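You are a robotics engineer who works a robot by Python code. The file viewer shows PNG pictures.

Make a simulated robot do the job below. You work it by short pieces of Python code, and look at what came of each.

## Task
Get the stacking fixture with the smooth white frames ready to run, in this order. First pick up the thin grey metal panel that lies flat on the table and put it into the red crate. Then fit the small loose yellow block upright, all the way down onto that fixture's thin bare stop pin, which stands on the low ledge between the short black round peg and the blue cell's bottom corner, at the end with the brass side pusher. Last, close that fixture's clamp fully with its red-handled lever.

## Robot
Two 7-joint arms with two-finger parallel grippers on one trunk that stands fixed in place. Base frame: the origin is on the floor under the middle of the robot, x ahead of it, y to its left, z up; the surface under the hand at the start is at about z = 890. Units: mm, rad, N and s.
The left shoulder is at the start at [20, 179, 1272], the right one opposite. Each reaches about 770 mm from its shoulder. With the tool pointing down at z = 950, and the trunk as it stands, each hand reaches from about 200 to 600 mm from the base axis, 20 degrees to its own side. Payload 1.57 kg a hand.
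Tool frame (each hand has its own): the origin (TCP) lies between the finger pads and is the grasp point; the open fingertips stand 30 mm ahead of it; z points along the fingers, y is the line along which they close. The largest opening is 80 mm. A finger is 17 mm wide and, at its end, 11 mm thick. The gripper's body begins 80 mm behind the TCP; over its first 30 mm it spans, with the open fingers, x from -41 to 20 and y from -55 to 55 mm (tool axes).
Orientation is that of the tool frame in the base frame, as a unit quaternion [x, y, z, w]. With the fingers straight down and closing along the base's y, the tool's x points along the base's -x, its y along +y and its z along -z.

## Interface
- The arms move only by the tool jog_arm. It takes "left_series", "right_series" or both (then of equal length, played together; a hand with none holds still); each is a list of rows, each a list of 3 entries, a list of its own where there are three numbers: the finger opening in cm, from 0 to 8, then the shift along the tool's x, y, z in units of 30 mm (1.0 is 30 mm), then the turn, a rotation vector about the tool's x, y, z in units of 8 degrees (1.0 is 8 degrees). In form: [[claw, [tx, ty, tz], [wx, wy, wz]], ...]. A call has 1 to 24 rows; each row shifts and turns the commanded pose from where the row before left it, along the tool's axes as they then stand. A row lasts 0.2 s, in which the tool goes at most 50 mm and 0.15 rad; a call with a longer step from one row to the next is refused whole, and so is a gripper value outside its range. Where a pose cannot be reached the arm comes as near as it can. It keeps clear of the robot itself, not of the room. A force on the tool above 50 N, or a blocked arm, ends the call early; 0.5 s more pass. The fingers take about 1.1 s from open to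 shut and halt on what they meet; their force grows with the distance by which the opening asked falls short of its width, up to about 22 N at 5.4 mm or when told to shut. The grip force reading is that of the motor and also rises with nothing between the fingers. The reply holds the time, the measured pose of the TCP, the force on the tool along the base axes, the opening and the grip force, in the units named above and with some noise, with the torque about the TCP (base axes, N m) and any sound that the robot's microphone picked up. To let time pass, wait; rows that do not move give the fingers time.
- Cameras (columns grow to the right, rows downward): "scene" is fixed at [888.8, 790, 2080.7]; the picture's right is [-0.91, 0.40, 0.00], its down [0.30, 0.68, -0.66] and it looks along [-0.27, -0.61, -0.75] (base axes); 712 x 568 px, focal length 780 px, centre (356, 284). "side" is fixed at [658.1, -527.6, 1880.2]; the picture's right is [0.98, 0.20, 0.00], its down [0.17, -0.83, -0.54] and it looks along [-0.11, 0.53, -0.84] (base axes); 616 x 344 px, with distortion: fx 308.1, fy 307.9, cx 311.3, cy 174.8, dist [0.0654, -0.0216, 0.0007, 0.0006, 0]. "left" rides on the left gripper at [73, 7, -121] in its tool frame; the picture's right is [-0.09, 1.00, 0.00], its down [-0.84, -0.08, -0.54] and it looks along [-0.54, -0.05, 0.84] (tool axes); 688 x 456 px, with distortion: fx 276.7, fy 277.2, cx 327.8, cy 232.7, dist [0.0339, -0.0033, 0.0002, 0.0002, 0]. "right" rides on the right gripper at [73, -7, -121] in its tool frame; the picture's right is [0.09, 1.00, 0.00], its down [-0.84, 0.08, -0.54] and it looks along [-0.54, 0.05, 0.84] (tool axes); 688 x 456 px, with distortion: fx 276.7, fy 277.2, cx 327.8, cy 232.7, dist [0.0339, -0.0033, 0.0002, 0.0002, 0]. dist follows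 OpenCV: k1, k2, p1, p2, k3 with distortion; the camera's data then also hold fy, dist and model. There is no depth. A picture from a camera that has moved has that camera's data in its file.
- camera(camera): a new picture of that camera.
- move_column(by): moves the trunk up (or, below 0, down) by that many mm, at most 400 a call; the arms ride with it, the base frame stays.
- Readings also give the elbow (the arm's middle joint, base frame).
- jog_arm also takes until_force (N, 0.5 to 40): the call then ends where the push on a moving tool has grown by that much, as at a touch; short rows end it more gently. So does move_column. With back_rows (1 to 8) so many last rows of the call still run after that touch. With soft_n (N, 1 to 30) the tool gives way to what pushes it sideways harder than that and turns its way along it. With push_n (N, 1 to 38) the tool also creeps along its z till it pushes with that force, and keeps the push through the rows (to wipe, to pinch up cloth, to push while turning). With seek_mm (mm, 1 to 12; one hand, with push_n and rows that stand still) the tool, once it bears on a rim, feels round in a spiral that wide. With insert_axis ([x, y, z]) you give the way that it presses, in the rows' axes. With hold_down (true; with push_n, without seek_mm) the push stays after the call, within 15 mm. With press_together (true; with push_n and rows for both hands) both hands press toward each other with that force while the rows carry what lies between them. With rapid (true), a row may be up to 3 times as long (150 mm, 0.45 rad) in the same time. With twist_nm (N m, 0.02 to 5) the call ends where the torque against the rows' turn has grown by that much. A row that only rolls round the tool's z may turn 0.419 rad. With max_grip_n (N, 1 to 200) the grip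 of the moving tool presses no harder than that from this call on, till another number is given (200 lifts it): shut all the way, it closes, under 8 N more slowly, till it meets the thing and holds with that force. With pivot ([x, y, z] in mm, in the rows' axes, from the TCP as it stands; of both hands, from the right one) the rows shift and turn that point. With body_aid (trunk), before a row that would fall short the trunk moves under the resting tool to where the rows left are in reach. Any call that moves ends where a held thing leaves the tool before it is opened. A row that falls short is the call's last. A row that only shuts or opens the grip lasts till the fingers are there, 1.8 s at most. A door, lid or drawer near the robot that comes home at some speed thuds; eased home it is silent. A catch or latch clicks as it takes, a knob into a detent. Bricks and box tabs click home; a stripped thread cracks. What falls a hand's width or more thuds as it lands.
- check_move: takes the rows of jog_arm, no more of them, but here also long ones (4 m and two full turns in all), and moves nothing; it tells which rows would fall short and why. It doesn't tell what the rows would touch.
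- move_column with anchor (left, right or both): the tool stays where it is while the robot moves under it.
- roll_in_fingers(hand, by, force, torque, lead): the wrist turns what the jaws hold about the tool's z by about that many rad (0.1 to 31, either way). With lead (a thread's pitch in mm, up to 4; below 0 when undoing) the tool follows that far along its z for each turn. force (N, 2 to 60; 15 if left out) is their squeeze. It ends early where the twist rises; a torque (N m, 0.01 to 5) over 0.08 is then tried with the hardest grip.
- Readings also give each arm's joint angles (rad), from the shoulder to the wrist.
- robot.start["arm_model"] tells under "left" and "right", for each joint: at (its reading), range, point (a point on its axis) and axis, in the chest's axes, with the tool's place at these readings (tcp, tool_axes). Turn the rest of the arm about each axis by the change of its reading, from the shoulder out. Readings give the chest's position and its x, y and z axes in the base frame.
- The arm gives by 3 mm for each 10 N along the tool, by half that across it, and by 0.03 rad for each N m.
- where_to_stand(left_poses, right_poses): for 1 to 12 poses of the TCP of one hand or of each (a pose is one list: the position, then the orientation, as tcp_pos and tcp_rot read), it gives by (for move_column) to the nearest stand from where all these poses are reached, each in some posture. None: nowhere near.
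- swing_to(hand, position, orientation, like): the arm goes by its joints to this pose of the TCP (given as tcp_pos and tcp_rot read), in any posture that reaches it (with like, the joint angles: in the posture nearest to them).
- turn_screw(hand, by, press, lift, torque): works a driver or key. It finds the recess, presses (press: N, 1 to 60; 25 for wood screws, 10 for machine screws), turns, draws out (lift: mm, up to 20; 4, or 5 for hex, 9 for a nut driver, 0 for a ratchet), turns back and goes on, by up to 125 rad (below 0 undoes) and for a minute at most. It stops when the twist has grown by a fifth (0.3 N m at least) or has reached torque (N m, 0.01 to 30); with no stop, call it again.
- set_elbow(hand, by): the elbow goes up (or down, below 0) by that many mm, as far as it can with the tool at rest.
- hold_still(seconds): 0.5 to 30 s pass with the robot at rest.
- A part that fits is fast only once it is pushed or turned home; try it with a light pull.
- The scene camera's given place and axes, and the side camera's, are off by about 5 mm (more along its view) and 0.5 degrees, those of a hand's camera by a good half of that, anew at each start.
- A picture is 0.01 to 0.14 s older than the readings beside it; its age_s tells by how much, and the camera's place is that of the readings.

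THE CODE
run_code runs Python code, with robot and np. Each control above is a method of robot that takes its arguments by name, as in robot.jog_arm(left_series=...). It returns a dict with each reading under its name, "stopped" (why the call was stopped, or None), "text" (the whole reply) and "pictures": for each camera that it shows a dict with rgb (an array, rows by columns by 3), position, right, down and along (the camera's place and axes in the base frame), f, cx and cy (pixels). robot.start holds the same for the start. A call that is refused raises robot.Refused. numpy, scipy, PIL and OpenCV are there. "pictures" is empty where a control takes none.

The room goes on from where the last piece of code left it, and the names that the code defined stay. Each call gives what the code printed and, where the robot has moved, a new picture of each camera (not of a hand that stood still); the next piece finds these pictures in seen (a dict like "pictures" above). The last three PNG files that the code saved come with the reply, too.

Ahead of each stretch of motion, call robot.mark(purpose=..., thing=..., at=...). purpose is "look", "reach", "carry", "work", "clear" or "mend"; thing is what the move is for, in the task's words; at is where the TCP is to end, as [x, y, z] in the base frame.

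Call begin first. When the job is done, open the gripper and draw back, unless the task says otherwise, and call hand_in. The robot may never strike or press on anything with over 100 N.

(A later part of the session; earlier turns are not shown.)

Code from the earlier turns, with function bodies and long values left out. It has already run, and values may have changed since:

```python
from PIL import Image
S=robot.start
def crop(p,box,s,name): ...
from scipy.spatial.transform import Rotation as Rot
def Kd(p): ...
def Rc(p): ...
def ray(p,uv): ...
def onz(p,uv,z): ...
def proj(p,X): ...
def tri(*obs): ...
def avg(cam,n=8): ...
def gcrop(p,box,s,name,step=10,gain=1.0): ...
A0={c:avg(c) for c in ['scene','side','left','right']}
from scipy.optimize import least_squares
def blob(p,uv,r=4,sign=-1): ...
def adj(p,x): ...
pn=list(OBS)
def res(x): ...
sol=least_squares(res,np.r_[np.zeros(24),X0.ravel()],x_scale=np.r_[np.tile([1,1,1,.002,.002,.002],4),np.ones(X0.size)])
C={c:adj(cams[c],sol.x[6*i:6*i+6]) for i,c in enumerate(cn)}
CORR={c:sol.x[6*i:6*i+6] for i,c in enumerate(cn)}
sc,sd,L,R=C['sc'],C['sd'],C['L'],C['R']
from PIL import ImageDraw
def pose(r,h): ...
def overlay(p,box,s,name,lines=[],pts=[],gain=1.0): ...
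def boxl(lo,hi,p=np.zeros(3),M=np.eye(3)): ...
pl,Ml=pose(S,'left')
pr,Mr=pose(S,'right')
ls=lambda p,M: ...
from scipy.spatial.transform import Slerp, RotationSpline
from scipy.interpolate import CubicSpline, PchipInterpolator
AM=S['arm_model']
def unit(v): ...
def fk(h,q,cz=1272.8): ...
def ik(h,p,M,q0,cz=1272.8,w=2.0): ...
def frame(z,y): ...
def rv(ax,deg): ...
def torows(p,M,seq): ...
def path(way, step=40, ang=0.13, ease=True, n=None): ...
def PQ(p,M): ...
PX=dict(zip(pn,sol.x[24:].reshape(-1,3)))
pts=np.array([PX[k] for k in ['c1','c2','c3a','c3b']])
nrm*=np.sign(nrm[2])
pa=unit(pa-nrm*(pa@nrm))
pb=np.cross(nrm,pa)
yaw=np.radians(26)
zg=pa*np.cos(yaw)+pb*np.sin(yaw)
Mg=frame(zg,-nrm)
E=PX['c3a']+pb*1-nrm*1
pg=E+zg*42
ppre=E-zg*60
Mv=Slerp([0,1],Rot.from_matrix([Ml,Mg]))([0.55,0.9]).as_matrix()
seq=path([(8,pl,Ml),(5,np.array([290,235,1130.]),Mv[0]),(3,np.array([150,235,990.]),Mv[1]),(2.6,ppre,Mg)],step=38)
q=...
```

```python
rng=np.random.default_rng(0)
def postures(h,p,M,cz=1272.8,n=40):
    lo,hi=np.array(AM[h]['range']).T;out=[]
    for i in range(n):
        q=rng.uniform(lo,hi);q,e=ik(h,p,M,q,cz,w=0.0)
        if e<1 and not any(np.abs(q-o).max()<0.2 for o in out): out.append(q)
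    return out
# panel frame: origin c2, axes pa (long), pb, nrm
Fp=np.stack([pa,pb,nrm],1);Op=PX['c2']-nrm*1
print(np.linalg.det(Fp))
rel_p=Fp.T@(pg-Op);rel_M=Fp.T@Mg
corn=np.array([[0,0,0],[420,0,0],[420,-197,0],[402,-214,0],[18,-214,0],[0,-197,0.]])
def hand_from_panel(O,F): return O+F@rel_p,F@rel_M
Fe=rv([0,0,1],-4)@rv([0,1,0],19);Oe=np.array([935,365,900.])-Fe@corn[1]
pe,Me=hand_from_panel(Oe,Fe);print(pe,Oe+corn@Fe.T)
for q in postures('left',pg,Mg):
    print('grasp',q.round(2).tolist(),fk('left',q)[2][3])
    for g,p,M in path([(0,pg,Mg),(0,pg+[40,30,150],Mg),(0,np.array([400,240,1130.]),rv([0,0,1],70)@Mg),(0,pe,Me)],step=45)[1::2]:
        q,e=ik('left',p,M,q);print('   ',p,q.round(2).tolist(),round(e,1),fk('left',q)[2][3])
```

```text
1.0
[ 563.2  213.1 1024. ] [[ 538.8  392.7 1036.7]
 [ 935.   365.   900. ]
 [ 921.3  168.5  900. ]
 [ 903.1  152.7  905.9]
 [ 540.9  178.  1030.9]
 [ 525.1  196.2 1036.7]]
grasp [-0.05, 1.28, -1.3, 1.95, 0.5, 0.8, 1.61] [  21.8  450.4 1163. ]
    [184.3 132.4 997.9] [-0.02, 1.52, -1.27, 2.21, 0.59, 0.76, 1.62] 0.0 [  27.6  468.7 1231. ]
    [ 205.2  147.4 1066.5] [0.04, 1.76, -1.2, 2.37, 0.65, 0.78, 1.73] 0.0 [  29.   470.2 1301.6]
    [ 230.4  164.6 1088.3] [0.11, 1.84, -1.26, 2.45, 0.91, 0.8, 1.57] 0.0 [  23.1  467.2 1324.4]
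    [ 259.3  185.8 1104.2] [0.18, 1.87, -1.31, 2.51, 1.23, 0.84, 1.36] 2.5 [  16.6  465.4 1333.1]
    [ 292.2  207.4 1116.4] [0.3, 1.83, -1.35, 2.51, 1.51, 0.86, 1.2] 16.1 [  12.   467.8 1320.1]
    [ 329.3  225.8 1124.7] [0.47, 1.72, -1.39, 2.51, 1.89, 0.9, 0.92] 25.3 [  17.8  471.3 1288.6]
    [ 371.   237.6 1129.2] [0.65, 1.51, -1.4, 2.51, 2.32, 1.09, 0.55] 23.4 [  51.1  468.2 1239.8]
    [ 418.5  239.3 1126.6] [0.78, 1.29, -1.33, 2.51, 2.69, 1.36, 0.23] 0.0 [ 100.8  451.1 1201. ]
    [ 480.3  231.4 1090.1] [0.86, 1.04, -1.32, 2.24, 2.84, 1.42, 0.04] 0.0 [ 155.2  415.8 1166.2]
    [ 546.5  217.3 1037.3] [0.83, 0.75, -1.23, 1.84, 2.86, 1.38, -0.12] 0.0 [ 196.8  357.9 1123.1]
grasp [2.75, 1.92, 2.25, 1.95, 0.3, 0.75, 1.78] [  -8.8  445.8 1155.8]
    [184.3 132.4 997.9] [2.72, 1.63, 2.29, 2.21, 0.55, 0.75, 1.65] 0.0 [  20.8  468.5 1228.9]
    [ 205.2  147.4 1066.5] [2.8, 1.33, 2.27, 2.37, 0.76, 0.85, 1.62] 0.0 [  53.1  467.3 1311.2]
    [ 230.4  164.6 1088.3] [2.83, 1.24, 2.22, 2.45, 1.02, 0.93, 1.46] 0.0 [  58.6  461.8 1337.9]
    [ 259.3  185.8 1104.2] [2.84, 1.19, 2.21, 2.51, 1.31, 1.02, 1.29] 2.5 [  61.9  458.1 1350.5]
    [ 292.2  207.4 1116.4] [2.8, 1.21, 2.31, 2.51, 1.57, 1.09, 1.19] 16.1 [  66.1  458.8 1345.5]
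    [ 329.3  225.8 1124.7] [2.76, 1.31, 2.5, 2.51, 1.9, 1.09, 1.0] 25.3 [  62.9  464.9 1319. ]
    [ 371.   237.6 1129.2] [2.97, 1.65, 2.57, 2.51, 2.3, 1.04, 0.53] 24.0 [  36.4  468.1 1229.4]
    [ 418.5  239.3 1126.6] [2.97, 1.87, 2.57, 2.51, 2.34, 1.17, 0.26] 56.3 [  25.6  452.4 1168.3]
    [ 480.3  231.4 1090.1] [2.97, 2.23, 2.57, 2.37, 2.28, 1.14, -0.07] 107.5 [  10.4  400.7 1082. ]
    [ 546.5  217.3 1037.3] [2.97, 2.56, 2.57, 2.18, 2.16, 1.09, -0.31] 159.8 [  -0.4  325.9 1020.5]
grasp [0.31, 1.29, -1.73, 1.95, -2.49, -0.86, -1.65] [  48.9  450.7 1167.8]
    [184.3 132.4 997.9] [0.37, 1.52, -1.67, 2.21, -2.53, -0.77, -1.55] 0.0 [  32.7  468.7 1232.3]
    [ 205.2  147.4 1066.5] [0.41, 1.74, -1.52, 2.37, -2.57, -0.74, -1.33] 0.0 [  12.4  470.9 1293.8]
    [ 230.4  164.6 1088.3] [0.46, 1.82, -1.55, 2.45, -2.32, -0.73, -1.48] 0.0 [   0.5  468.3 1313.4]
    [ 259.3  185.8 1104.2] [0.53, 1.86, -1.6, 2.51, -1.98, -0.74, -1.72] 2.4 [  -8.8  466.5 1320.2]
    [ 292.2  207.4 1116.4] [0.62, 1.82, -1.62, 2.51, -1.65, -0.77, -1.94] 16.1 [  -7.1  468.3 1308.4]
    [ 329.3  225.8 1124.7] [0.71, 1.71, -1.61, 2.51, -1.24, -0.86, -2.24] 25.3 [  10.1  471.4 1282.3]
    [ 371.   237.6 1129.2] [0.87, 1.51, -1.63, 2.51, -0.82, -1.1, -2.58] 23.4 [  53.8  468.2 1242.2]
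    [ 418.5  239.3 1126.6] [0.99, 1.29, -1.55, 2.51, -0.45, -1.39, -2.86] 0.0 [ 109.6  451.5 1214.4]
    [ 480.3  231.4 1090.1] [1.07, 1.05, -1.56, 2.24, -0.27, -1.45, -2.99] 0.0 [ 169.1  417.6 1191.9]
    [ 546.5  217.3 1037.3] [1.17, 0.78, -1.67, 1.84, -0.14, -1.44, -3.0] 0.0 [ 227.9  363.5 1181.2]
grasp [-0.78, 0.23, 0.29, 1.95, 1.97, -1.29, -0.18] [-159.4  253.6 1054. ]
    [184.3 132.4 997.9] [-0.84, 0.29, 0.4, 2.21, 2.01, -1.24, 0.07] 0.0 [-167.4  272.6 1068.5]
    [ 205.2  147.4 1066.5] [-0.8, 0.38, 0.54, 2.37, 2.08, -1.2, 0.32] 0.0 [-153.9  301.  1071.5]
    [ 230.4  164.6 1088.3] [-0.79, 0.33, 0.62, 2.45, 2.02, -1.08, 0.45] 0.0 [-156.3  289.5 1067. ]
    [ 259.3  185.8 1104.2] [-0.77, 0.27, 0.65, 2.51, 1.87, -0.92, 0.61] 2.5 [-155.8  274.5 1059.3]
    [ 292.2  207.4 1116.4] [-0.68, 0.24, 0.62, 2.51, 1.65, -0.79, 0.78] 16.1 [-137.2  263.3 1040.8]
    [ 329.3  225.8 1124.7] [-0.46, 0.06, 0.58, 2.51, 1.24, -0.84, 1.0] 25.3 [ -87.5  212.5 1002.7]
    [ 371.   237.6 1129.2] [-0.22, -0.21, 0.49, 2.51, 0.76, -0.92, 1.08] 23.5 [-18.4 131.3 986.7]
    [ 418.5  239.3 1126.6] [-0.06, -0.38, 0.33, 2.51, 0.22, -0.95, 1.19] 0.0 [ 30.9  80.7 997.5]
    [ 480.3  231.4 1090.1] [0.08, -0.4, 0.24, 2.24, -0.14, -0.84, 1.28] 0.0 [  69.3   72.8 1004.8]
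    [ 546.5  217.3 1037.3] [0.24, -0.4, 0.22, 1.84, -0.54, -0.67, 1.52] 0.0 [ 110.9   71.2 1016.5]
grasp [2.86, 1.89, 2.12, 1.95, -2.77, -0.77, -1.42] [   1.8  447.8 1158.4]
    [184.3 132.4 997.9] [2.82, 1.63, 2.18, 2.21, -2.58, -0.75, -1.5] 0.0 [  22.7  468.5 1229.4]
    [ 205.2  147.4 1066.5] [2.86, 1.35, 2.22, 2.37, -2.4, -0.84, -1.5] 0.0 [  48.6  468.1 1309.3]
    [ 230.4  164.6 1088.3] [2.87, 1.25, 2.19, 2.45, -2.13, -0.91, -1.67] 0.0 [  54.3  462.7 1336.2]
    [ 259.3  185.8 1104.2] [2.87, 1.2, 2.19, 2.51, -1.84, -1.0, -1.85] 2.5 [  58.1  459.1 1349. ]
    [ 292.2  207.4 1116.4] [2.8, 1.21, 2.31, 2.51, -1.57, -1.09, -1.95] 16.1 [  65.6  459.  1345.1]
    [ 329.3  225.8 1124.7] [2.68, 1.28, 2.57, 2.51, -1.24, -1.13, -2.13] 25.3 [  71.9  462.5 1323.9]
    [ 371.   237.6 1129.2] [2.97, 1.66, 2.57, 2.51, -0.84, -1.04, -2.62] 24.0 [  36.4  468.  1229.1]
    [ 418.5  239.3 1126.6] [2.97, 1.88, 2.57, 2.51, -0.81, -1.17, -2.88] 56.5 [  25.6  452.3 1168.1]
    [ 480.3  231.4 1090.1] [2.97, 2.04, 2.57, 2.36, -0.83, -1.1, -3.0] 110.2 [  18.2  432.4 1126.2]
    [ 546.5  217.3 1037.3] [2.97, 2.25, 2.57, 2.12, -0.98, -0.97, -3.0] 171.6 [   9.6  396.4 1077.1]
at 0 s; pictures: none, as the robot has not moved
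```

```python
def ik_el(h,p,M,q0,ez,cz=1272.8):
    def f(q):
        a,B,pt=fk(h,q,cz);return np.r_[a-p,300*Rot.from_matrix(M.T@B).as_rotvec(),0.3*(pt[3][2]-ez),0.01*(q-q0)]
    s=least_squares(f,q0);return s.x,np.linalg.norm(s.fun[:6])
def Mpan(rot,tilt): return rv([0,0,1],rot-90)@rv([0,1,0],tilt)@rel_M
def Mh(yaw,tilt): return rv([0,0,1],yaw)@rv([0,1,0],tilt)@frame([1,0,0],[0,0,-1])
keys=[(pg,Mg),(pg+[10,15,80],Mg),(np.array([270,260,1085.]),Mpan(20,2)),(np.array([365,295,1105.]),Mpan(45,3)),(np.array([470,285,1105.]),Mpan(70,5)),(np.array([550,220,1085.]),Mpan(86,8)),(pe,Me),(np.array([565,210,1000.]),Mh(20,40)),(np.array([555,205,950.]),Mh(20,60))]
for q0 in ([0.31,1.29,-1.73,1.95,-2.49,-0.86,-1.65],[-0.05,1.28,-1.3,1.95,0.5,0.8,1.61]):
  for ez in (1090,1160,1230):
    q=np.array(q0);print('branch',q0[5],ez)
    for p,M in keys:
        q,e=ik_el('left',p,M,q,ez);print('   ',p,q.round(2).tolist(),round(e,1),fk('left',q)[2][3])
```

```text
branch -0.86 1090
    [170.5 120.8 923.3] [-0.85, 0.58, 0.04, 1.95, -3.98, -0.97, -0.4] 0.0 [-143.5  338.7 1090. ]
    [ 180.5  135.8 1003.3] [-0.91, 0.41, 0.37, 2.22, -4.17, -1.13, 0.0] 0.0 [-171.1  304.4 1090. ]
    [ 270.  260. 1085.] [-0.82, 0.52, 0.71, 2.19, -3.98, -0.94, 0.1] 0.0 [-142.8  339.4 1090. ]
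    [ 365.  295. 1105.] [-0.7, 0.67, 0.54, 2.29, -4.62, -0.3, 0.74] 0.0 [-102.2  372.2 1090. ]
    [ 470.  285. 1105.] [-0.07, 0.92, -0.22, 2.23, -6.67, -0.8, 2.76] 0.0 [  35.6  407.1 1090. ]
    [ 550.  220. 1085.] [0.65, 0.67, -0.94, 1.88, -6.78, -1.34, 2.9] 0.0 [ 179.   343.2 1090. ]
    [ 563.2  213.1 1024. ] [0.7, 0.62, -1.03, 1.73, -6.64, -1.32, 2.86] 0.0 [ 192.3  329.1 1090. ]
    [ 565.  210. 1000.] [0.71, 0.56, -0.79, 1.67, -6.17, -1.37, 2.64] 0.0 [ 202.3  316.8 1090. ]
    [555. 205. 950.] [0.75, 0.46, -0.69, 1.44, -5.91, -1.47, 2.44] 0.0 [ 219.1  291.2 1090. ]
branch -0.86 1160
    [170.5 120.8 923.3] [-0.21, 1.26, -1.12, 1.95, -2.73, -0.78, -1.46] 0.0 [   8.8  448.9 1160. ]
    [ 180.5  135.8 1003.3] [-1.07, 0.87, 0.18, 2.22, -3.69, -0.76, -0.45] 0.0 [-127.   405.6 1160. ]
    [ 270.  260. 1085.] [-1.08, 0.77, 0.67, 2.19, -3.57, -0.73, -0.28] 0.0 [-142.1  395.  1160. ]
    [ 365.  295. 1105.] [-0.94, 0.95, 0.54, 2.29, -2.32, -0.06, -1.43] 0.0 [ -92.6  424.5 1160. ]
    [ 470.  285. 1105.] [0.2, 1.21, -0.64, 2.23, -3.65, 0.94, 0.02] 0.0 [  66.   445.2 1160. ]
    [ 550.  220. 1085.] [1.03, 0.79, -1.45, 1.88, -3.47, 1.48, 0.07] 0.0 [ 214.9  366.  1160. ]
    [ 563.2  213.1 1024. ] [1.08, 0.71, -1.56, 1.73, -3.3, 1.41, 0.05] 0.0 [ 231.   347.5 1160. ]
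    [ 565.  210. 1000.] [1.04, 0.72, -1.3, 1.67, -2.83, 1.3, -0.16] 0.0 [ 228.7  350.4 1160. ]
    [555. 205. 950.] [1.07, 0.64, -1.27, 1.44, -2.44, 1.28, -0.39] 0.0 [ 242.5  332.1 1160. ]
branch -0.86 1230
    [170.5 120.8 923.3] [1.07, 1.09, -2.69, 1.96, -2.12, -1.12, -1.93] 5.1 [ 135.9  431.6 1180.7]
    [ 180.5  135.8 1003.3] [-1.09, 1.45, -0.15, 2.22, -2.7, -0.72, -1.38] 0.0 [  -1.1  467.8 1230. ]
    [ 270.  260. 1085.] [-1.41, 1.02, 0.74, 2.19, -3.02, -0.68, -0.8] 0.0 [-110.9  437.3 1230. ]
    [ 365.  295. 1105.] [-1.32, 1.2, 0.71, 2.29, -1.62, -0.38, -2.02] 0.0 [ -58.8  457.7 1230. ]
    [ 470.  285. 1105.] [-1.98, 1.81, 1.41, 2.23, -0.55, -1.11, -2.8] 0.0 [ 106.5  455.4 1230. ]
    [ 550.  220. 1085.] [-1.71, 2.39, 1.17, 1.88, -0.14, -1.55, -2.77] 0.0 [ 247.7  357.8 1230. ]
    [ 563.2  213.1 1024. ] [-1.69, 2.51, 1.07, 1.73, 0.05, -1.43, -2.76] 0.0 [ 265.8  332.  1230. ]
    [ 565.  210. 1000.] [-1.72, 2.42, 1.31, 1.67, 0.48, -1.18, -3.01] 0.0 [ 253.3  350.4 1230. ]
    [555. 205. 950.] [-1.71, 2.49, 1.3, 1.44, 0.94, -1.06, -3.3] 0.0 [ 265.2  332.9 1230. ]
branch 0.8 1090
    [170.5 120.8 923.3] [-0.85, 0.57, 0.05, 1.95, -0.84, 0.98, 2.75] 0.0 [-143.8  338.4 1090. ]
    [ 180.5  135.8 1003.3] [-0.91, 0.41, 0.37, 2.22, -1.03, 1.13, 3.14] 0.0 [-171.3  304.1 1090. ]
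    [ 270.  260. 1085.] [-0.82, 0.52, 0.71, 2.19, -0.84, 0.94, 3.24] 0.0 [-143.   339.3 1090. ]
    [ 365.  295. 1105.] [-0.7, 0.67, 0.54, 2.29, -1.48, 0.3, 3.89] 0.0 [-102.3  372.1 1090. ]
    [ 470.  285. 1105.] [-0.07, 0.92, -0.22, 2.23, -3.53, 0.8, 5.91] 0.0 [  35.4  407.1 1090. ]
    [ 550.  220. 1085.] [0.65, 0.68, -0.94, 1.88, -3.64, 1.34, 6.04] 0.0 [ 178.8  343.4 1090. ]
    [ 563.2  213.1 1024. ] [0.7, 0.62, -1.03, 1.73, -3.5, 1.32, 6.0] 0.0 [ 192.2  329.3 1090. ]
    [ 565.  210. 1000.] [0.71, 0.56, -0.79, 1.67, -3.03, 1.37, 5.78] 0.0 [ 202.1  317.  1090. ]
    [555. 205. 950.] [0.75, 0.46, -0.69, 1.44, -2.77, 1.47, 5.59] 0.0 [ 218.9  291.5 1090. ]
branch 0.8 1160
    [170.5 120.8 923.3] [-0.22, 1.26, -1.11, 1.95, 0.41, 0.78, 1.68] 0.0 [   8.1  448.9 1160. ]
    [ 180.5  135.8 1003.3] [-1.07, 0.87, 0.18, 2.22, -0.55, 0.76, 2.7] 0.0 [-127.3  405.4 1160. ]
    [ 270.  260. 1085.] [-1.08, 0.77, 0.67, 2.19, -0.43, 0.73, 2.87] 0.0 [-142.3  394.9 1160. ]
    [ 365.  295. 1105.] [-0.94, 0.95, 0.54, 2.29, 0.82, 0.06, 1.71] 0.0 [ -92.7  424.5 1160. ]
    [ 470.  285. 1105.] [0.2, 1.21, -0.64, 2.23, -0.51, -0.94, 3.16] 0.0 [  66.2  445.2 1160. ]
    [ 550.  220. 1085.] [1.03, 0.79, -1.45, 1.88, -0.33, -1.48, 3.21] 0.0 [ 215.1  365.8 1160. ]
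    [ 563.2  213.1 1024. ] [1.08, 0.71, -1.56, 1.73, -0.16, -1.41, 3.19] 0.0 [ 231.2  347.3 1160. ]
    [ 565.  210. 1000.] [1.04, 0.72, -1.3, 1.67, 0.32, -1.3, 2.98] 0.0 [ 228.8  350.2 1160. ]
    [555. 205. 950.] [1.07, 0.64, -1.27, 1.44, 0.7, -1.28, 2.76] 0.0 [ 242.6  331.9 1160. ]
branch 0.8 1230
    [170.5 120.8 923.3] [1.07, 1.09, -2.69, 1.97, 1.02, 1.12, 1.21] 5.1 [ 136.   431.6 1180.9]
    [ 180.5  135.8 1003.3] [-1.09, 1.45, -0.14, 2.22, 0.43, 0.72, 1.76] 0.0 [  -1.7  467.8 1230. ]
    [ 270.  260. 1085.] [-1.41, 1.02, 0.74, 2.19, 0.12, 0.68, 2.34] 0.0 [-111.1  437.3 1230. ]
    [ 365.  295. 1105.] [-1.32, 1.2, 0.71, 2.29, 1.52, 0.38, 1.12] 0.0 [ -58.9  457.6 1230. ]
    [ 470.  285. 1105.] [-1.98, 1.81, 1.41, 2.23, 2.59, 1.11, 0.34] 0.0 [ 106.3  455.5 1230. ]
    [ 550.  220. 1085.] [-1.71, 2.39, 1.17, 1.88, 3.0, 1.55, 0.37] 0.0 [ 247.6  358.  1230. ]
    [ 563.2  213.1 1024. ] [-1.69, 2.51, 1.07, 1.73, 3.19, 1.43, 0.38] 0.0 [ 265.6  332.2 1230. ]
    [ 565.  210. 1000.] [-1.72, 2.42, 1.31, 1.67, 3.62, 1.18, 0.13] 0.0 [ 253.2  350.6 1230. ]
    [555. 205. 950.] [-1.71, 2.49, 1.3, 1.44, 4.08, 1.06, -0.16] 0.0 [ 265.1  333.1 1230. ]
at 0 s; pictures: none, as the robot has not moved
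```

```python
pst=E-zg*85+np.array([-15,0,45]);print(pst)
qs=np.array(S['left_joint angles'])
for q0 in ([-0.78,0.3,0.29,1.95,2.0,-1.29,-0.18],[0.31,1.29,-1.73,1.95,-2.49,-0.86,-1.65]):
    q4,e=ik('left',pst,Mg,np.array(q0));print(q4.round(2).tolist(),e)
    Mp=Ml;tot=0
    for s in np.linspace(0,1,13):
        p,M,pt=fk('left',qs+(q4-qs)*s);tot+=Rot.from_matrix(Mp.T@M).magnitude();Mp=M
        u=unit(pst-pl);d=np.linalg.norm((p-pl)-u*((p-pl)@u))
        print(p,M[:,2].round(2).tolist(),round(np.degrees(tot)),round(d),pt[3],pt[5])
print(robot.where_to_stand(left_poses=[PQ(p,M) for p,M in [(pst,Mg)]+keys])['text'])
```

```text
[100.2 234.7 978.2]
[-1.01, 0.33, 0.66, 1.91, 2.27, -1.58, -0.22] 0.01241456260480155
[ 451.9   63.6 1327.6] [-0.0, 0.0, -1.0] 0 1 [ 271.7  223.3 1415.3] [ 452.    63.5 1537.6]
[ 426.   -45.2 1284.9] [-0.26, -0.49, -0.83] 34 118 [ 297.9  226.2 1351.3] [ 480.4   58.6 1459.1]
[ 402.1 -110.7 1310.5] [-0.44, -0.83, -0.34] 72 181 [ 308.   229.9 1282.7] [ 495.5   63.  1382.6]
[ 424.9 -112.3 1360.2] [-0.36, -0.9, 0.25] 112 169 [ 301.1  234.4 1213.6] [ 499.5   76.8 1307.7]
[ 494.9  -57.7 1372.5] [0.01, -0.75, 0.66] 154 93 [ 277.6  239.6 1148. ] [ 492.4   99.8 1233.6]
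[ 573.1   25.3 1311.9] [0.48, -0.5, 0.72] 196 97 [ 238.5  245.4 1089.9] [ 472.9  131.  1160.6]
[ 613.1  105.1 1188.9] [0.83, -0.3, 0.47] 236 217 [ 186.   251.6 1043.1] [ 438.9  169.  1090.7]
[ 591.8  161.4 1046.2] [0.97, -0.24, 0.09] 275 304 [ 123.1  258.1 1010.6] [ 388.8  212.  1027.9]
[516.4 191.  929.5] [0.92, -0.32, -0.23] 311 331 [ 53.7 264.9 995.1] [323.3 257.9 977.8]
[411.3 203.3 865.8] [0.79, -0.48, -0.38] 343 299 [-17.7 271.6 997.8] [245.6 304.2 946.1]
[299.6 210.8 859.7] [0.66, -0.66, -0.37] 372 225 [ -86.3  278.2 1018.8] [161.6 348.7 937.6]
[194.4 221.  901.9] [0.55, -0.8, -0.25] 396 121 [-147.3  284.5 1057.1] [ 79.7 389.  954.3]
[100.2 234.7 978.2] [0.44, -0.9, -0.08] 416 0 [-196.3  290.4 1110.2] [  8.8 423.1 994.6]
[0.2, 1.63, -1.8, 1.91, -2.67, -1.25, -1.57] 0.011053130810144892
[ 451.9   63.6 1327.6] [-0.0, 0.0, -1.0] 0 1 [ 271.7  223.3 1415.3] [ 452.    63.5 1537.6]
[ 513.    83.1 1254. ] [0.11, -0.1, -0.99] 13 97 [ 284.5  256.1 1371.2] [ 489.   104.3 1461.6]
[ 559.   110.4 1177.9] [0.24, -0.16, -0.96] 23 185 [ 286.3  287.9 1326. ] [ 509.1  144.4 1379.1]
[ 586.1  142.2 1102.6] [0.36, -0.2, -0.91] 33 260 [ 277.2  318.3 1282.6] [ 511.1  183.5 1294.3]
[ 592.3  174.2 1031.6] [0.46, -0.22, -0.86] 41 317 [ 257.9  346.9 1243.7] [ 495.   221.1 1211.7]
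[577.1 202.4 968.5] [0.55, -0.26, -0.79] 47 352 [ 230.3  373.3 1211.9] [ 461.8  256.8 1135.4]
[541.7 223.8 916.6] [0.61, -0.32, -0.73] 54 363 [ 196.4  397.1 1189.2] [ 413.7  290.3 1069.2]
[488.1 236.9 878.7] [0.64, -0.4, -0.66] 60 351 [ 158.9  418.1 1176.7] [ 353.5  321.  1016.3]
[419.3 242.2 857.7] [0.64, -0.51, -0.58] 68 315 [ 120.7  435.9 1175. ] [284.9 348.7 978.9]
[339.9 241.5 856.1] [0.61, -0.63, -0.49] 77 258 [  84.8  450.3 1184. ] [212.  373.  958.4]
[255.4 237.8 875.8] [0.55, -0.74, -0.38] 88 183 [  53.9  461.1 1202.4] [139.  393.6 955. ]
[173.  234.4 917.2] [0.49, -0.84, -0.24] 100 95 [  30.3  468.2 1228.6] [ 70.  410.4 967.7]
[100.2 234.7 978.2] [0.44, -0.9, -0.08] 114 0 [  15.9  471.5 1260.3] [  8.6 423.  994.6]
by: 0.0
at 0 s; pictures: scene, side
```

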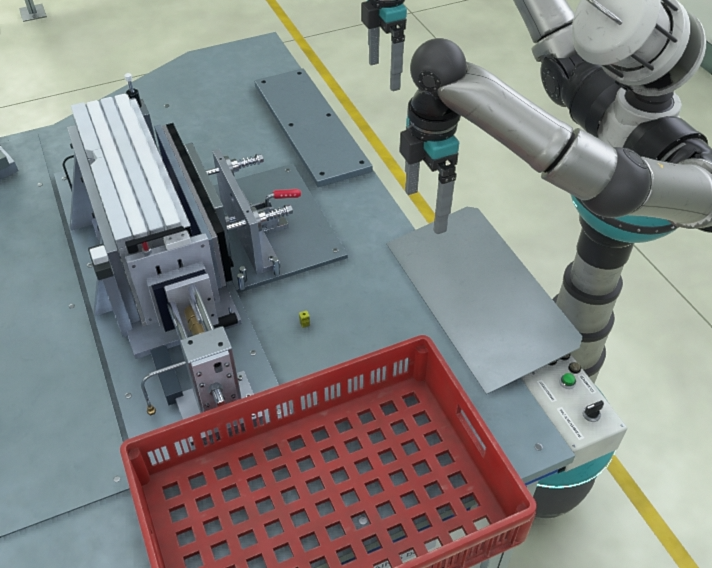

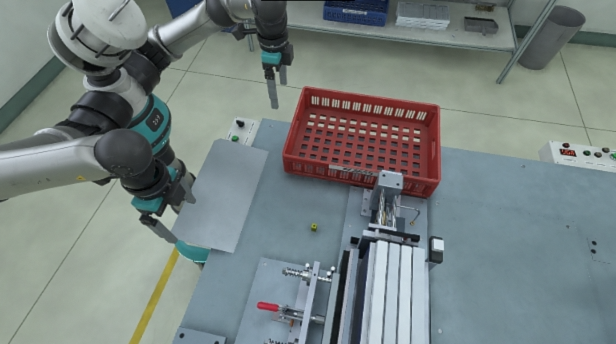

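```python
def swingsim(h,qa,qb,show=False,cz=1272.8):
    pA,Mp,_=fk(h,qa,cz);pB=fk(h,qb,cz)[0];u=unit(pB-pA);tot=0;dm=0;zm=1e9;ln=0;pp=pA
    for s in np.linspace(0,1,17):
        p,M,pt=fk(h,qa+(qb-qa)*s,cz);tot+=Rot.from_matrix(Mp.T@M).magnitude();Mp=M;ln+=np.linalg.norm(p-pp);pp=p
        d=np.linalg.norm((p-pA)-u*((p-pA)@u));dm=max(d,dm);zm=min(zm,p[2])
        if show: print(p,M[:,2].round(2).tolist(),round(np.degrees(tot)),round(d),pt[3],pt[5])
    return round(np.degrees(tot)),round(dm),round(zm),round(ln)
for p,M in [([200,260,1130],Mg),([250,260,1130],Mg),([300,260,1130],Mpan(20,2)),([250,280,1150],Mpan(15,0)),([300,250,1180],Mpan(10,0)),([350,220,1180],Mpan(10,0)),([380,200,1150],Mpan(20,0)),([170,270,1100],Mg)]:
  for ez in (1020,1060):
    q4,e=ik_el('left',np.array(p,float),M,np.array([-0.7,0.4,0.5,2.1,2.1,-1.2,0]),ez)
    print(p,q4.round(2).tolist(),round(e,1),fk('left',q4)[2][3],swingsim('left',qs,q4))
```

```text
[200, 260, 1130] [-0.41, 0.32, 1.05, 2.18, 2.22, -1.77, 0.73] 0.0 [ -73.   293.4 1020. ] (408, 247, 1127, 1324)
[200, 260, 1130] [-0.63, 0.45, 0.99, 2.18, 2.32, -1.57, 0.55] 0.0 [-116.5  326.4 1060. ] (407, 261, 1099, 1278)
[250, 260, 1130] [-0.3, 0.4, 0.91, 2.1, 2.13, -1.68, 0.73] 0.0 [ -38.9  314.2 1020. ] (407, 241, 1129, 1258)
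[250, 260, 1130] [-0.52, 0.57, 0.84, 2.1, 2.27, -1.46, 0.57] 0.0 [ -79.3  353.7 1060. ] (406, 253, 1107, 1204)
[300, 260, 1130] [-0.41, 0.34, 0.83, 2.25, 1.95, -1.24, 0.56] 0.0 [ -68.8  296.7 1020. ] (382, 204, 1130, 1151)
[300, 260, 1130] [-0.6, 0.51, 0.77, 2.25, 2.11, -1.01, 0.44] 0.0 [-101.3  339.2 1060. ] (381, 203, 1122, 1083)
[250, 280, 1150] [-0.41, 0.31, 1.03, 2.22, 2.13, -1.47, 0.59] 0.0 [ -74.1  292.5 1020. ] (390, 238, 1148, 1252)
[250, 280, 1150] [-0.63, 0.45, 0.97, 2.22, 2.27, -1.26, 0.43] 0.0 [-116.4  326.5 1060. ] (389, 240, 1127, 1199)
[300, 250, 1180] [-0.22, 0.44, 0.84, 2.21, 2.04, -1.39, 0.73] 0.0 [ -17.5  321.6 1020. ] (390, 218, 1180, 1146)
[300, 250, 1180] [-0.44, 0.62, 0.8, 2.21, 2.2, -1.16, 0.58] 0.0 [ -58.8  363.9 1060. ] (389, 221, 1176, 1086)
[350, 220, 1180] [-0.1, 0.47, 0.62, 2.18, 1.89, -1.27, 0.76] 0.0 [  18.5  326.5 1020. ] (388, 193, 1180, 1061)
[350, 220, 1180] [-0.27, 0.69, 0.56, 2.18, 2.07, -1.01, 0.64] 0.0 [ -15.   376.9 1060. ] (386, 196, 1180, 989)
[380, 200, 1150] [-0.21, 0.48, 0.46, 2.25, 1.7, -0.94, 0.75] 0.0 [  -6.8  324.  1020. ] (377, 164, 1150, 963)
[380, 200, 1150] [-0.33, 0.7, 0.38, 2.25, 1.86, -0.69, 0.68] 0.0 [ -24.1  375.1 1060. ] (375, 150, 1150, 884)
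[170, 270, 1100] [-0.47, 0.24, 1.1, 2.11, 2.22, -1.88, 0.61] 0.0 [ -93.2  273.4 1020. ] (411, 264, 1086, 1398)
[170, 270, 1100] [-0.69, 0.36, 1.01, 2.11, 2.32, -1.68, 0.43] 0.0 [-136.5  304.9 1060. ] (410, 279, 1050, 1350)
at 0 s; pictures: none, as the robot has not moved
```

```python
p1=np.array([320,245,1135.]);M1=Mpan(18,2)
q4,e=ik_el('left',p1,M1,np.array([-0.7,0.4,0.5,2.1,2.1,-1.2,0]),1035)
print(q4.round(2).tolist(),swingsim('left',qs,q4))
robot.mark(purpose='reach',thing='thin grey metal panel',at=pg.tolist())
r=robot.swing_to(hand='left',position=p1.tolist(),orientation=Rot.from_matrix(M1).as_quat().tolist(),like=q4.tolist())
print(r['text'])
```

```text
[-0.43, 0.47, 0.71, 2.24, 1.97, -1.1, 0.56] (382, 194, 1135, 1077)
t: 7.4
left_tcp_pos: [318.9, 245.7, 1135.3]
left_tcp_rot: [-0.265, 0.667, -0.644, 0.264]
left_contact_force: [0.8, -0.5, -0.1]
left_wrist_torque: [0.0, -0.03, 0.0]
left_finger_gap: 79.9
left_gripper_force: 0.1
left_joint angles: [-0.744, 0.782, 0.668, 2.239, 2.334, -0.731, 0.265]
left_elbow: [-94.6, 395.2, 1114.9]
right_tcp_pos: [339.1, -314.7, 1299.5]
right_tcp_rot: [0.001, 1.0, 0.0, -0.001]
right_contact_force: [0.5, -0.2, -0.4]
right_wrist_torque: [-0.02, -0.03, 0.0]
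right_finger_gap: 80.0
right_gripper_force: 0.1
right_joint angles: [-0.195, 2.288, 0.463, 1.66, 2.29, -1.67, 0.37]
right_elbow: [81.7, -389.0, 1463.6]
trunk travel left (down, up): [-326.0, 244.0]
chest position: [0.5, 1.0, 1272.7]
chest axes: [[1.0, 0.0, 0.0001], [0.0, 1.0, 0.0], [-0.0001, 0.0, 1.0]]
at 7 s; pictures: scene, left, side
```

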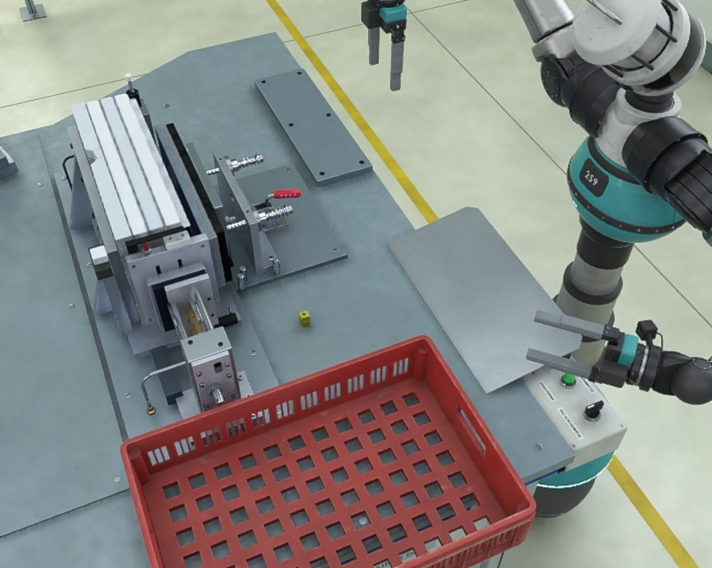

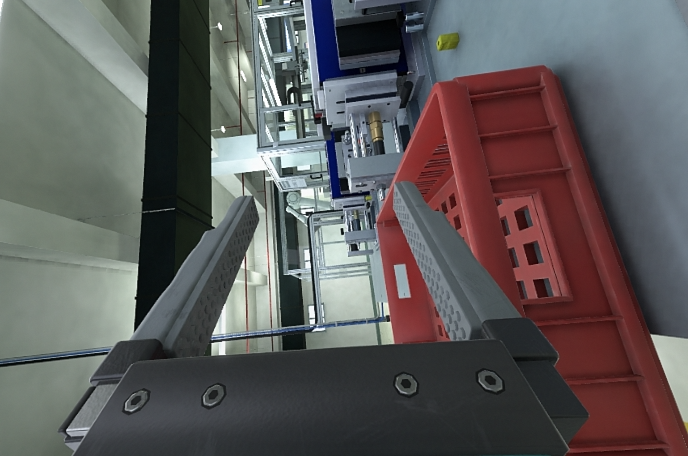

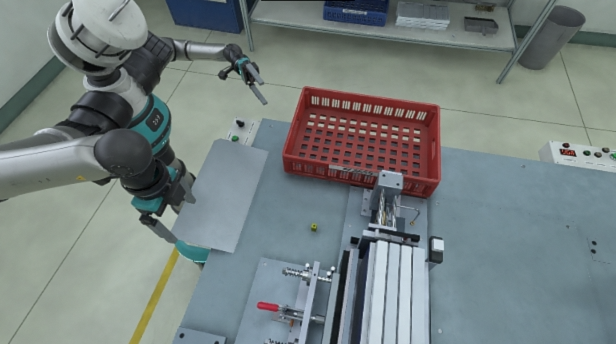

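```python
L1=avg('left');r1=r
cur={'left':(p1,M1),'right':(pr,Mr)}
ppre=E-zg*62+np.array([0,0,2.])
seq=path([(8,p1,M1),(4.5,np.array([175,235,1020.]),Slerp([0,1],Rot.from_matrix([M1,Mg]))(0.8).as_matrix()),(2.6,ppre,Mg)],step=33)
print(len(seq))
for g,p,M in seq: print(round(g,1),p)
print(robot.check_move(left_series=torows(p1,M1,seq+[(2.6,pg,Mg)]))['text'])
print(robot.check_move(left_series=torows(p1,M1,[(2.6,ppre,Mg)]+[(2.6,p,M) for p,M in keys]))['text'])
im=Image.fromarray(L1['rgb']).crop((290,0,480,200)).resize((1140,1200),Image.BICUBIC).rotate(-90,expand=True);im.save('a.png')
```

```text
9
7.6 [ 299.3  244.8 1124.2]
6.9 [ 266.8  243.8 1104.3]
6.2 [ 237.1  242.  1082.2]
5.5 [ 210.1  239.5 1058.3]
4.8 [ 185.9  236.6 1033. ]
4.2 [ 164.5  232.8 1006.1]
3.5 [145.7 225.9 976.1]
2.9 [131.7 218.3 948.5]
2.6 [125.2 214.1 933.4]
every row is in reach
every row is in reach
at 7 s; pictures: scene, side, a.png
```

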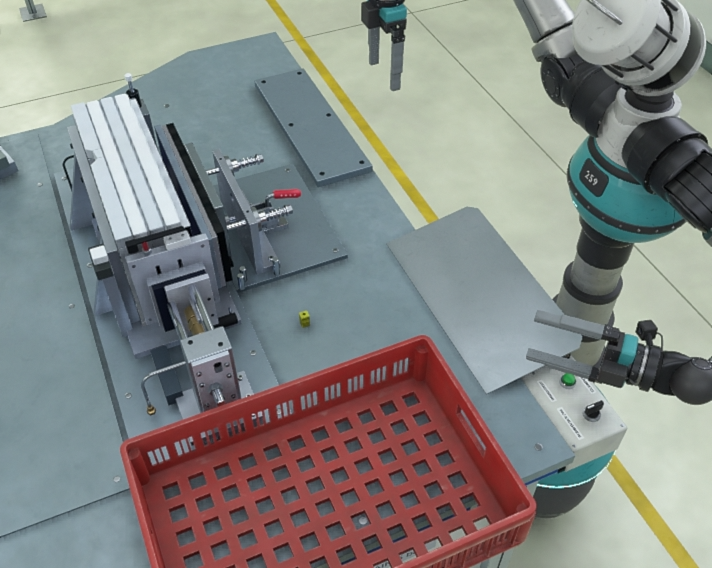

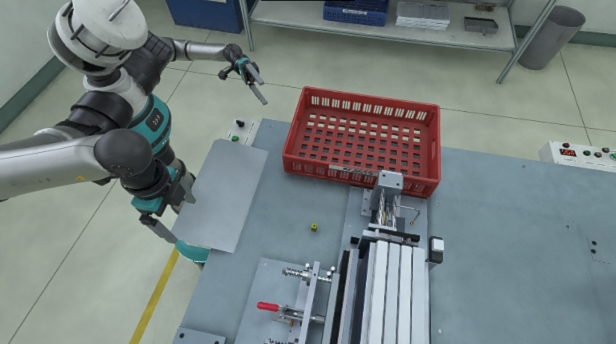

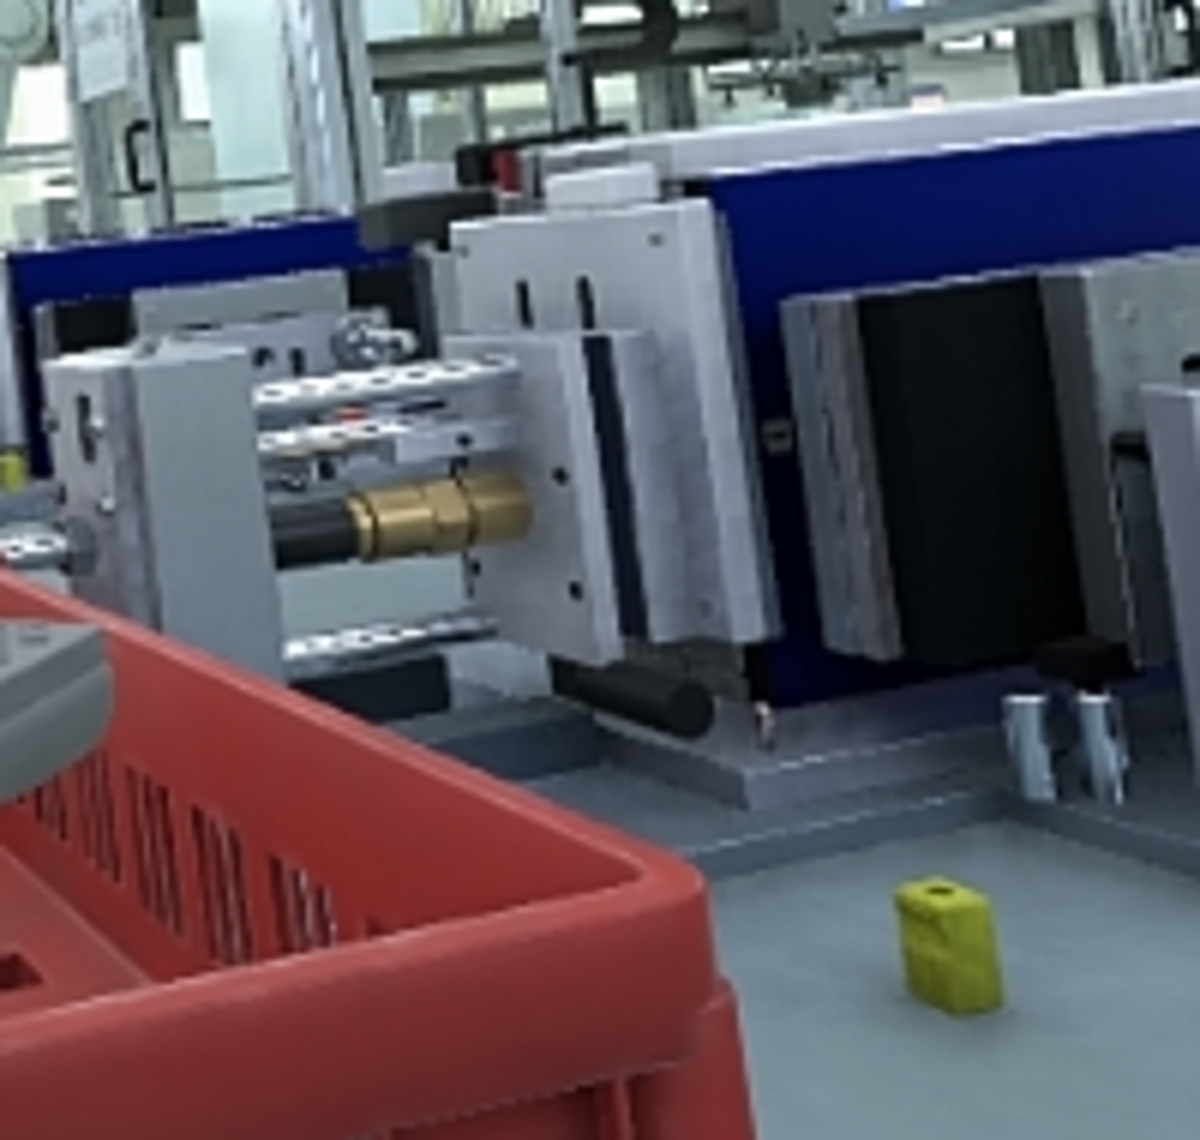

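```python
def show(r,h):
    print('t',r['t'],'stopped',r['stopped'])
    for k in ['tcp_pos','tcp_rot','contact_force','wrist_torque','finger_gap','gripper_force','joint angles','elbow']: print(' ',k,r[h+'_'+k])
    print('  chest',r['chest position'])
    known=('t:','left_','right_','trunk travel','chest ')
    for l in r['text'].split('\n'):
        if not l.startswith(known): print('  >',l)
def go(h,seq,**kw):
    p,M=cur[h];r=robot.jog_arm(**{h+'_series':torows(p,M,seq)},**kw);show(r,h)
    pm,Mm=pose(r,h)
    print('  err',pm-seq[-1][1],np.degrees(Rot.from_matrix(Mm@seq[-1][2].T).as_rotvec()))
    cur[h]=(pm,Mm) if r['stopped'] else (seq[-1][1],seq[-1][2])
    return r
r=go('left',seq)
L2=avg('left');r2=r
ol=[list(Op+corn@Fp.T)+[Op]]
overlay(L2,(150,0,520,330),3.5,'a.png',ol)
```

```text
t 9.6 stopped None
  tcp_pos [125.6, 213.1, 934.3]
  tcp_rot [-0.219, 0.7, -0.672, 0.101]
  contact_force [0.0, 0.1, -0.5]
  wrist_torque [-0.01, 0.03, 0.0]
  finger_gap 25.3
  gripper_force 0.1
  joint angles [-0.874, 0.319, 0.529, 1.806, 2.162, -1.534, -0.262]
  elbow [-171.3, 286.7, 1079.6]
  chest [0.6, 1.0, 1273.3]
  > left joints allow a turn about the tool's z of: [2.967, -3.84]
  err [ 0.4 -1.   0.9] [-0.1 -0.1 -0. ]
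at 10 s; pictures: scene, left, side, a.png
```

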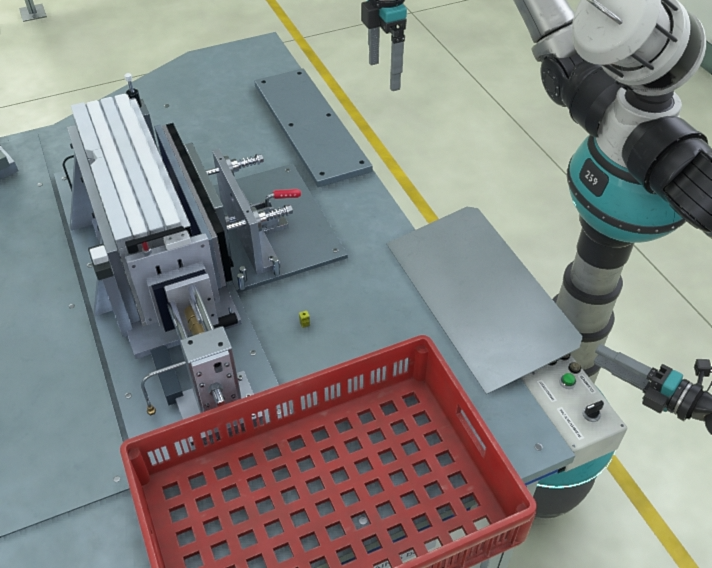

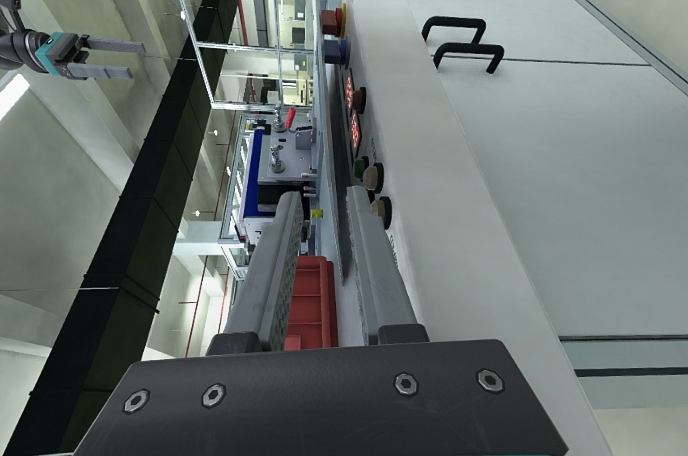

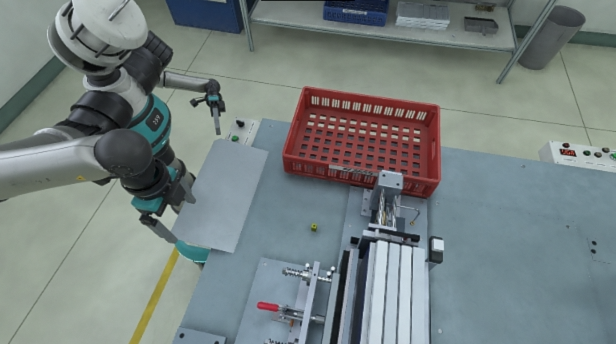

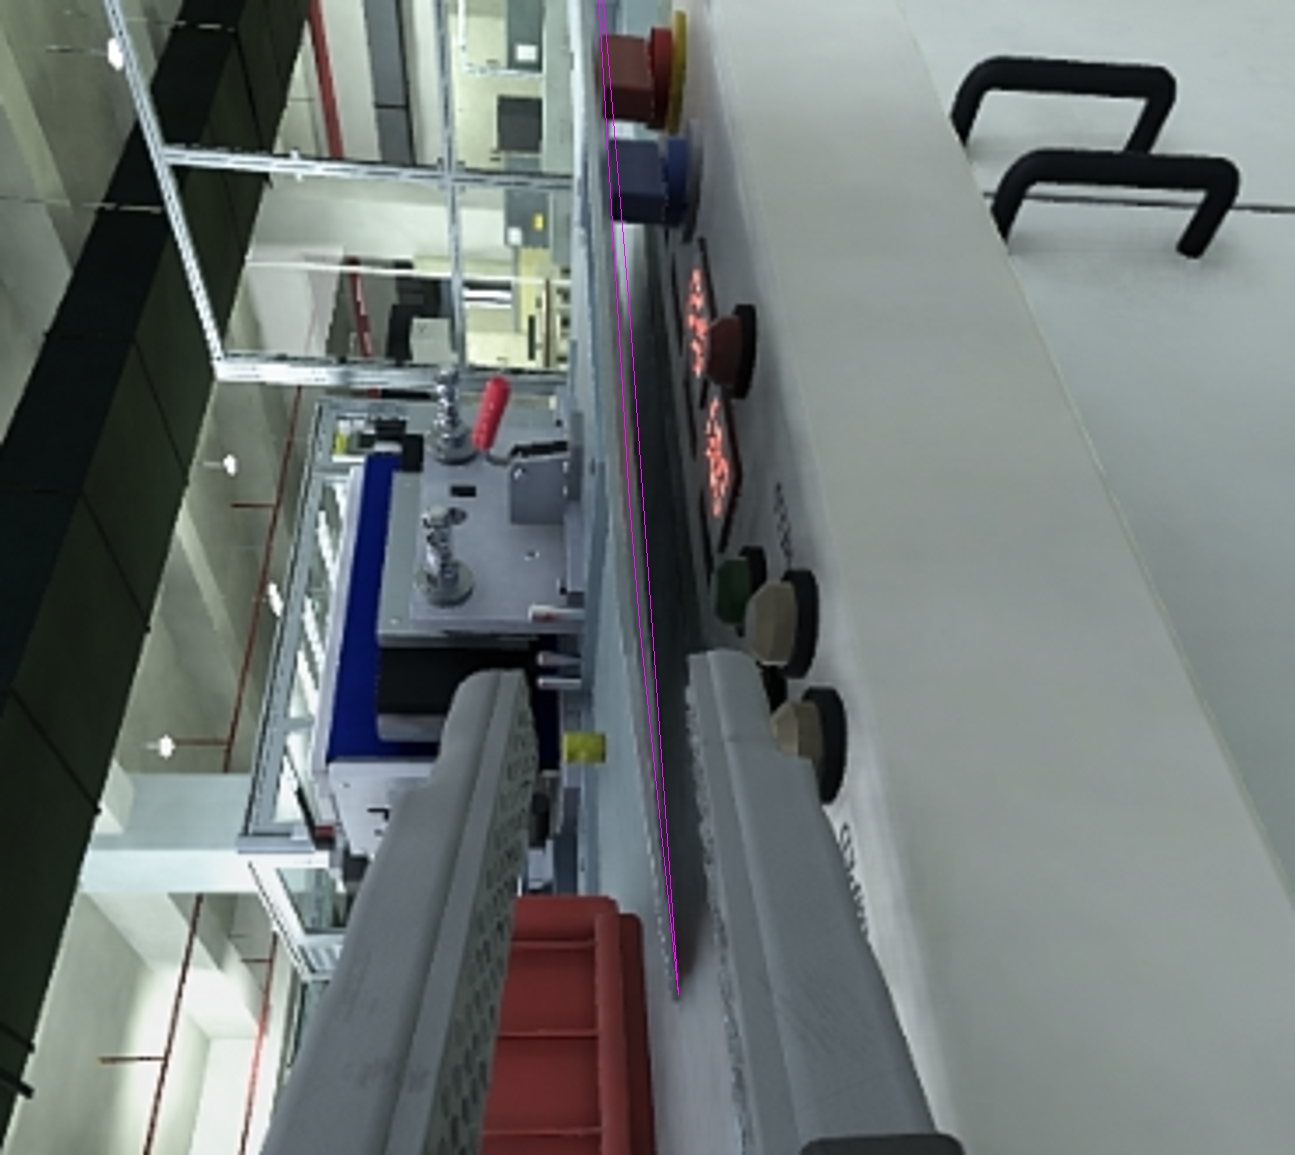

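```python
# camera mount corrections in the camera's own frame, from the adjustment
def mount(c0,x):
    B=Rc(c0);return np.r_[B.T@x[:3],B.T@x[3:]]
MT={'left':mount(A0['left'],CORR['L']),'right':mount(A0['right'],CORR['R'])}
def hc(p,h):
    B=Rc(p);m=MT[h];return adj(p,np.r_[B@m[:3],B@m[3:]])
def intool(cam,p,M):
    q=dict(cam);q['position']=M.T@(cam['position']-p)
    for k in ['right','down','along']: q[k]=M.T@cam[k]
    return q
def onplane(p,uv,o,n):
    a,v=ray(p,uv);return a+v*((np.array(o)-a)@n)/(v@np.array(n))
p2,M2=pose(r2,'left');L2c=hc(L2,'left');T=intool(L2c,p2,M2)
print(T['position'])
for uv in [(131,362),(500,339),(75,455),(567,450),(380,326),(424,324),(212,335),(256,333)]: print(uv,onplane(T,uv,[19,0,0],[1,0,0]),onplane(T,uv,[10,0,0],[1,0,0]))
print('tips',[onplane(T,uv,[8.5,0,0],[1,0,0]) for uv in [(299,192),(347,187),(365,187),(381,218)]])
f=lambda x,y:(150+x/3.5-.5,y/3.5-.5)
print('lamp1 top',tri((L2c,f(772,740)),(sc,(575,365.5))))
print('lamp2 bezel',onz(L2c,f(818,620),883),onz(L2c,f(846,745),883))
print('box edge',[onplane(L2c,f(*uv),[150,0,0],[1,0,0]) for uv in [(755,250),(900,900)]])
print('blue',onplane(L2c,f(640,180),[195,0,0],[1,0,0]),'red',onplane(L2c,f(630,80),[195,0,0],[1,0,0]))
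overlay(L2c,(300,120,410,300),7,'a.png',ol,[PX['c3a'],PX['c3b']],0.6)
gcrop(L2c,(300,120,410,300),7,'b.png',10,0.6)
overlay(sc,(540,300,680,420),7,'c.png',boxl((-8.5,12.6,-80),(8.5,23.6,30),p2,M2)+boxl((-8.5,-23.6,-80),(8.5,-12.6,30),p2,M2)+boxl((-19,-42,-115),(19,42,-90),p2,M2),[],0.7)
```

```text
[  75.     8.1 -119.8]
(131, 362) [ 19.  -43.1 -80.3] [ 10.  -51.3 -74. ]
(500, 339) [ 19.   40.7 -80.7] [ 10.   46.  -74.4]
(75, 455) [ 19.  -42.2 -97.8] [ 10.  -50.3 -94.2]
(567, 450) [  19.    40.3 -100.5] [ 10.   45.5 -97.4]
(380, 326) [ 19.   15.6 -75.5] [ 10.   16.8 -68.3]
(424, 324) [ 19.   26.  -75.7] [ 10.   28.8 -68.6]
(212, 335) [ 19.  -26.1 -74.6] [ 10.  -31.6 -67.3]
(256, 333) [ 19.  -14.9 -75. ] [ 10.  -18.6 -67.8]
tips [array([  8.5, -14.7,  32.2]), array([ 8.5, 14. , 33.1]), array([ 8.5, 24.3, 30.7]), array([ 8.5, 27.5, -6.4])]
lamp1 top (array([163.6, 173.9, 896.4]), [1.3, 1.3])
lamp2 bezel [161.8 141.1 883. ] [160.3 176.  883. ]
box edge [array([150. ,  17.5, 885.1]), array([150. , 215.8, 883.4])]
blue [ 195.  -109.   905.1] red [ 195.  -187.3  904.9]
at 10 s; pictures: a.png, b.png, c.png
```

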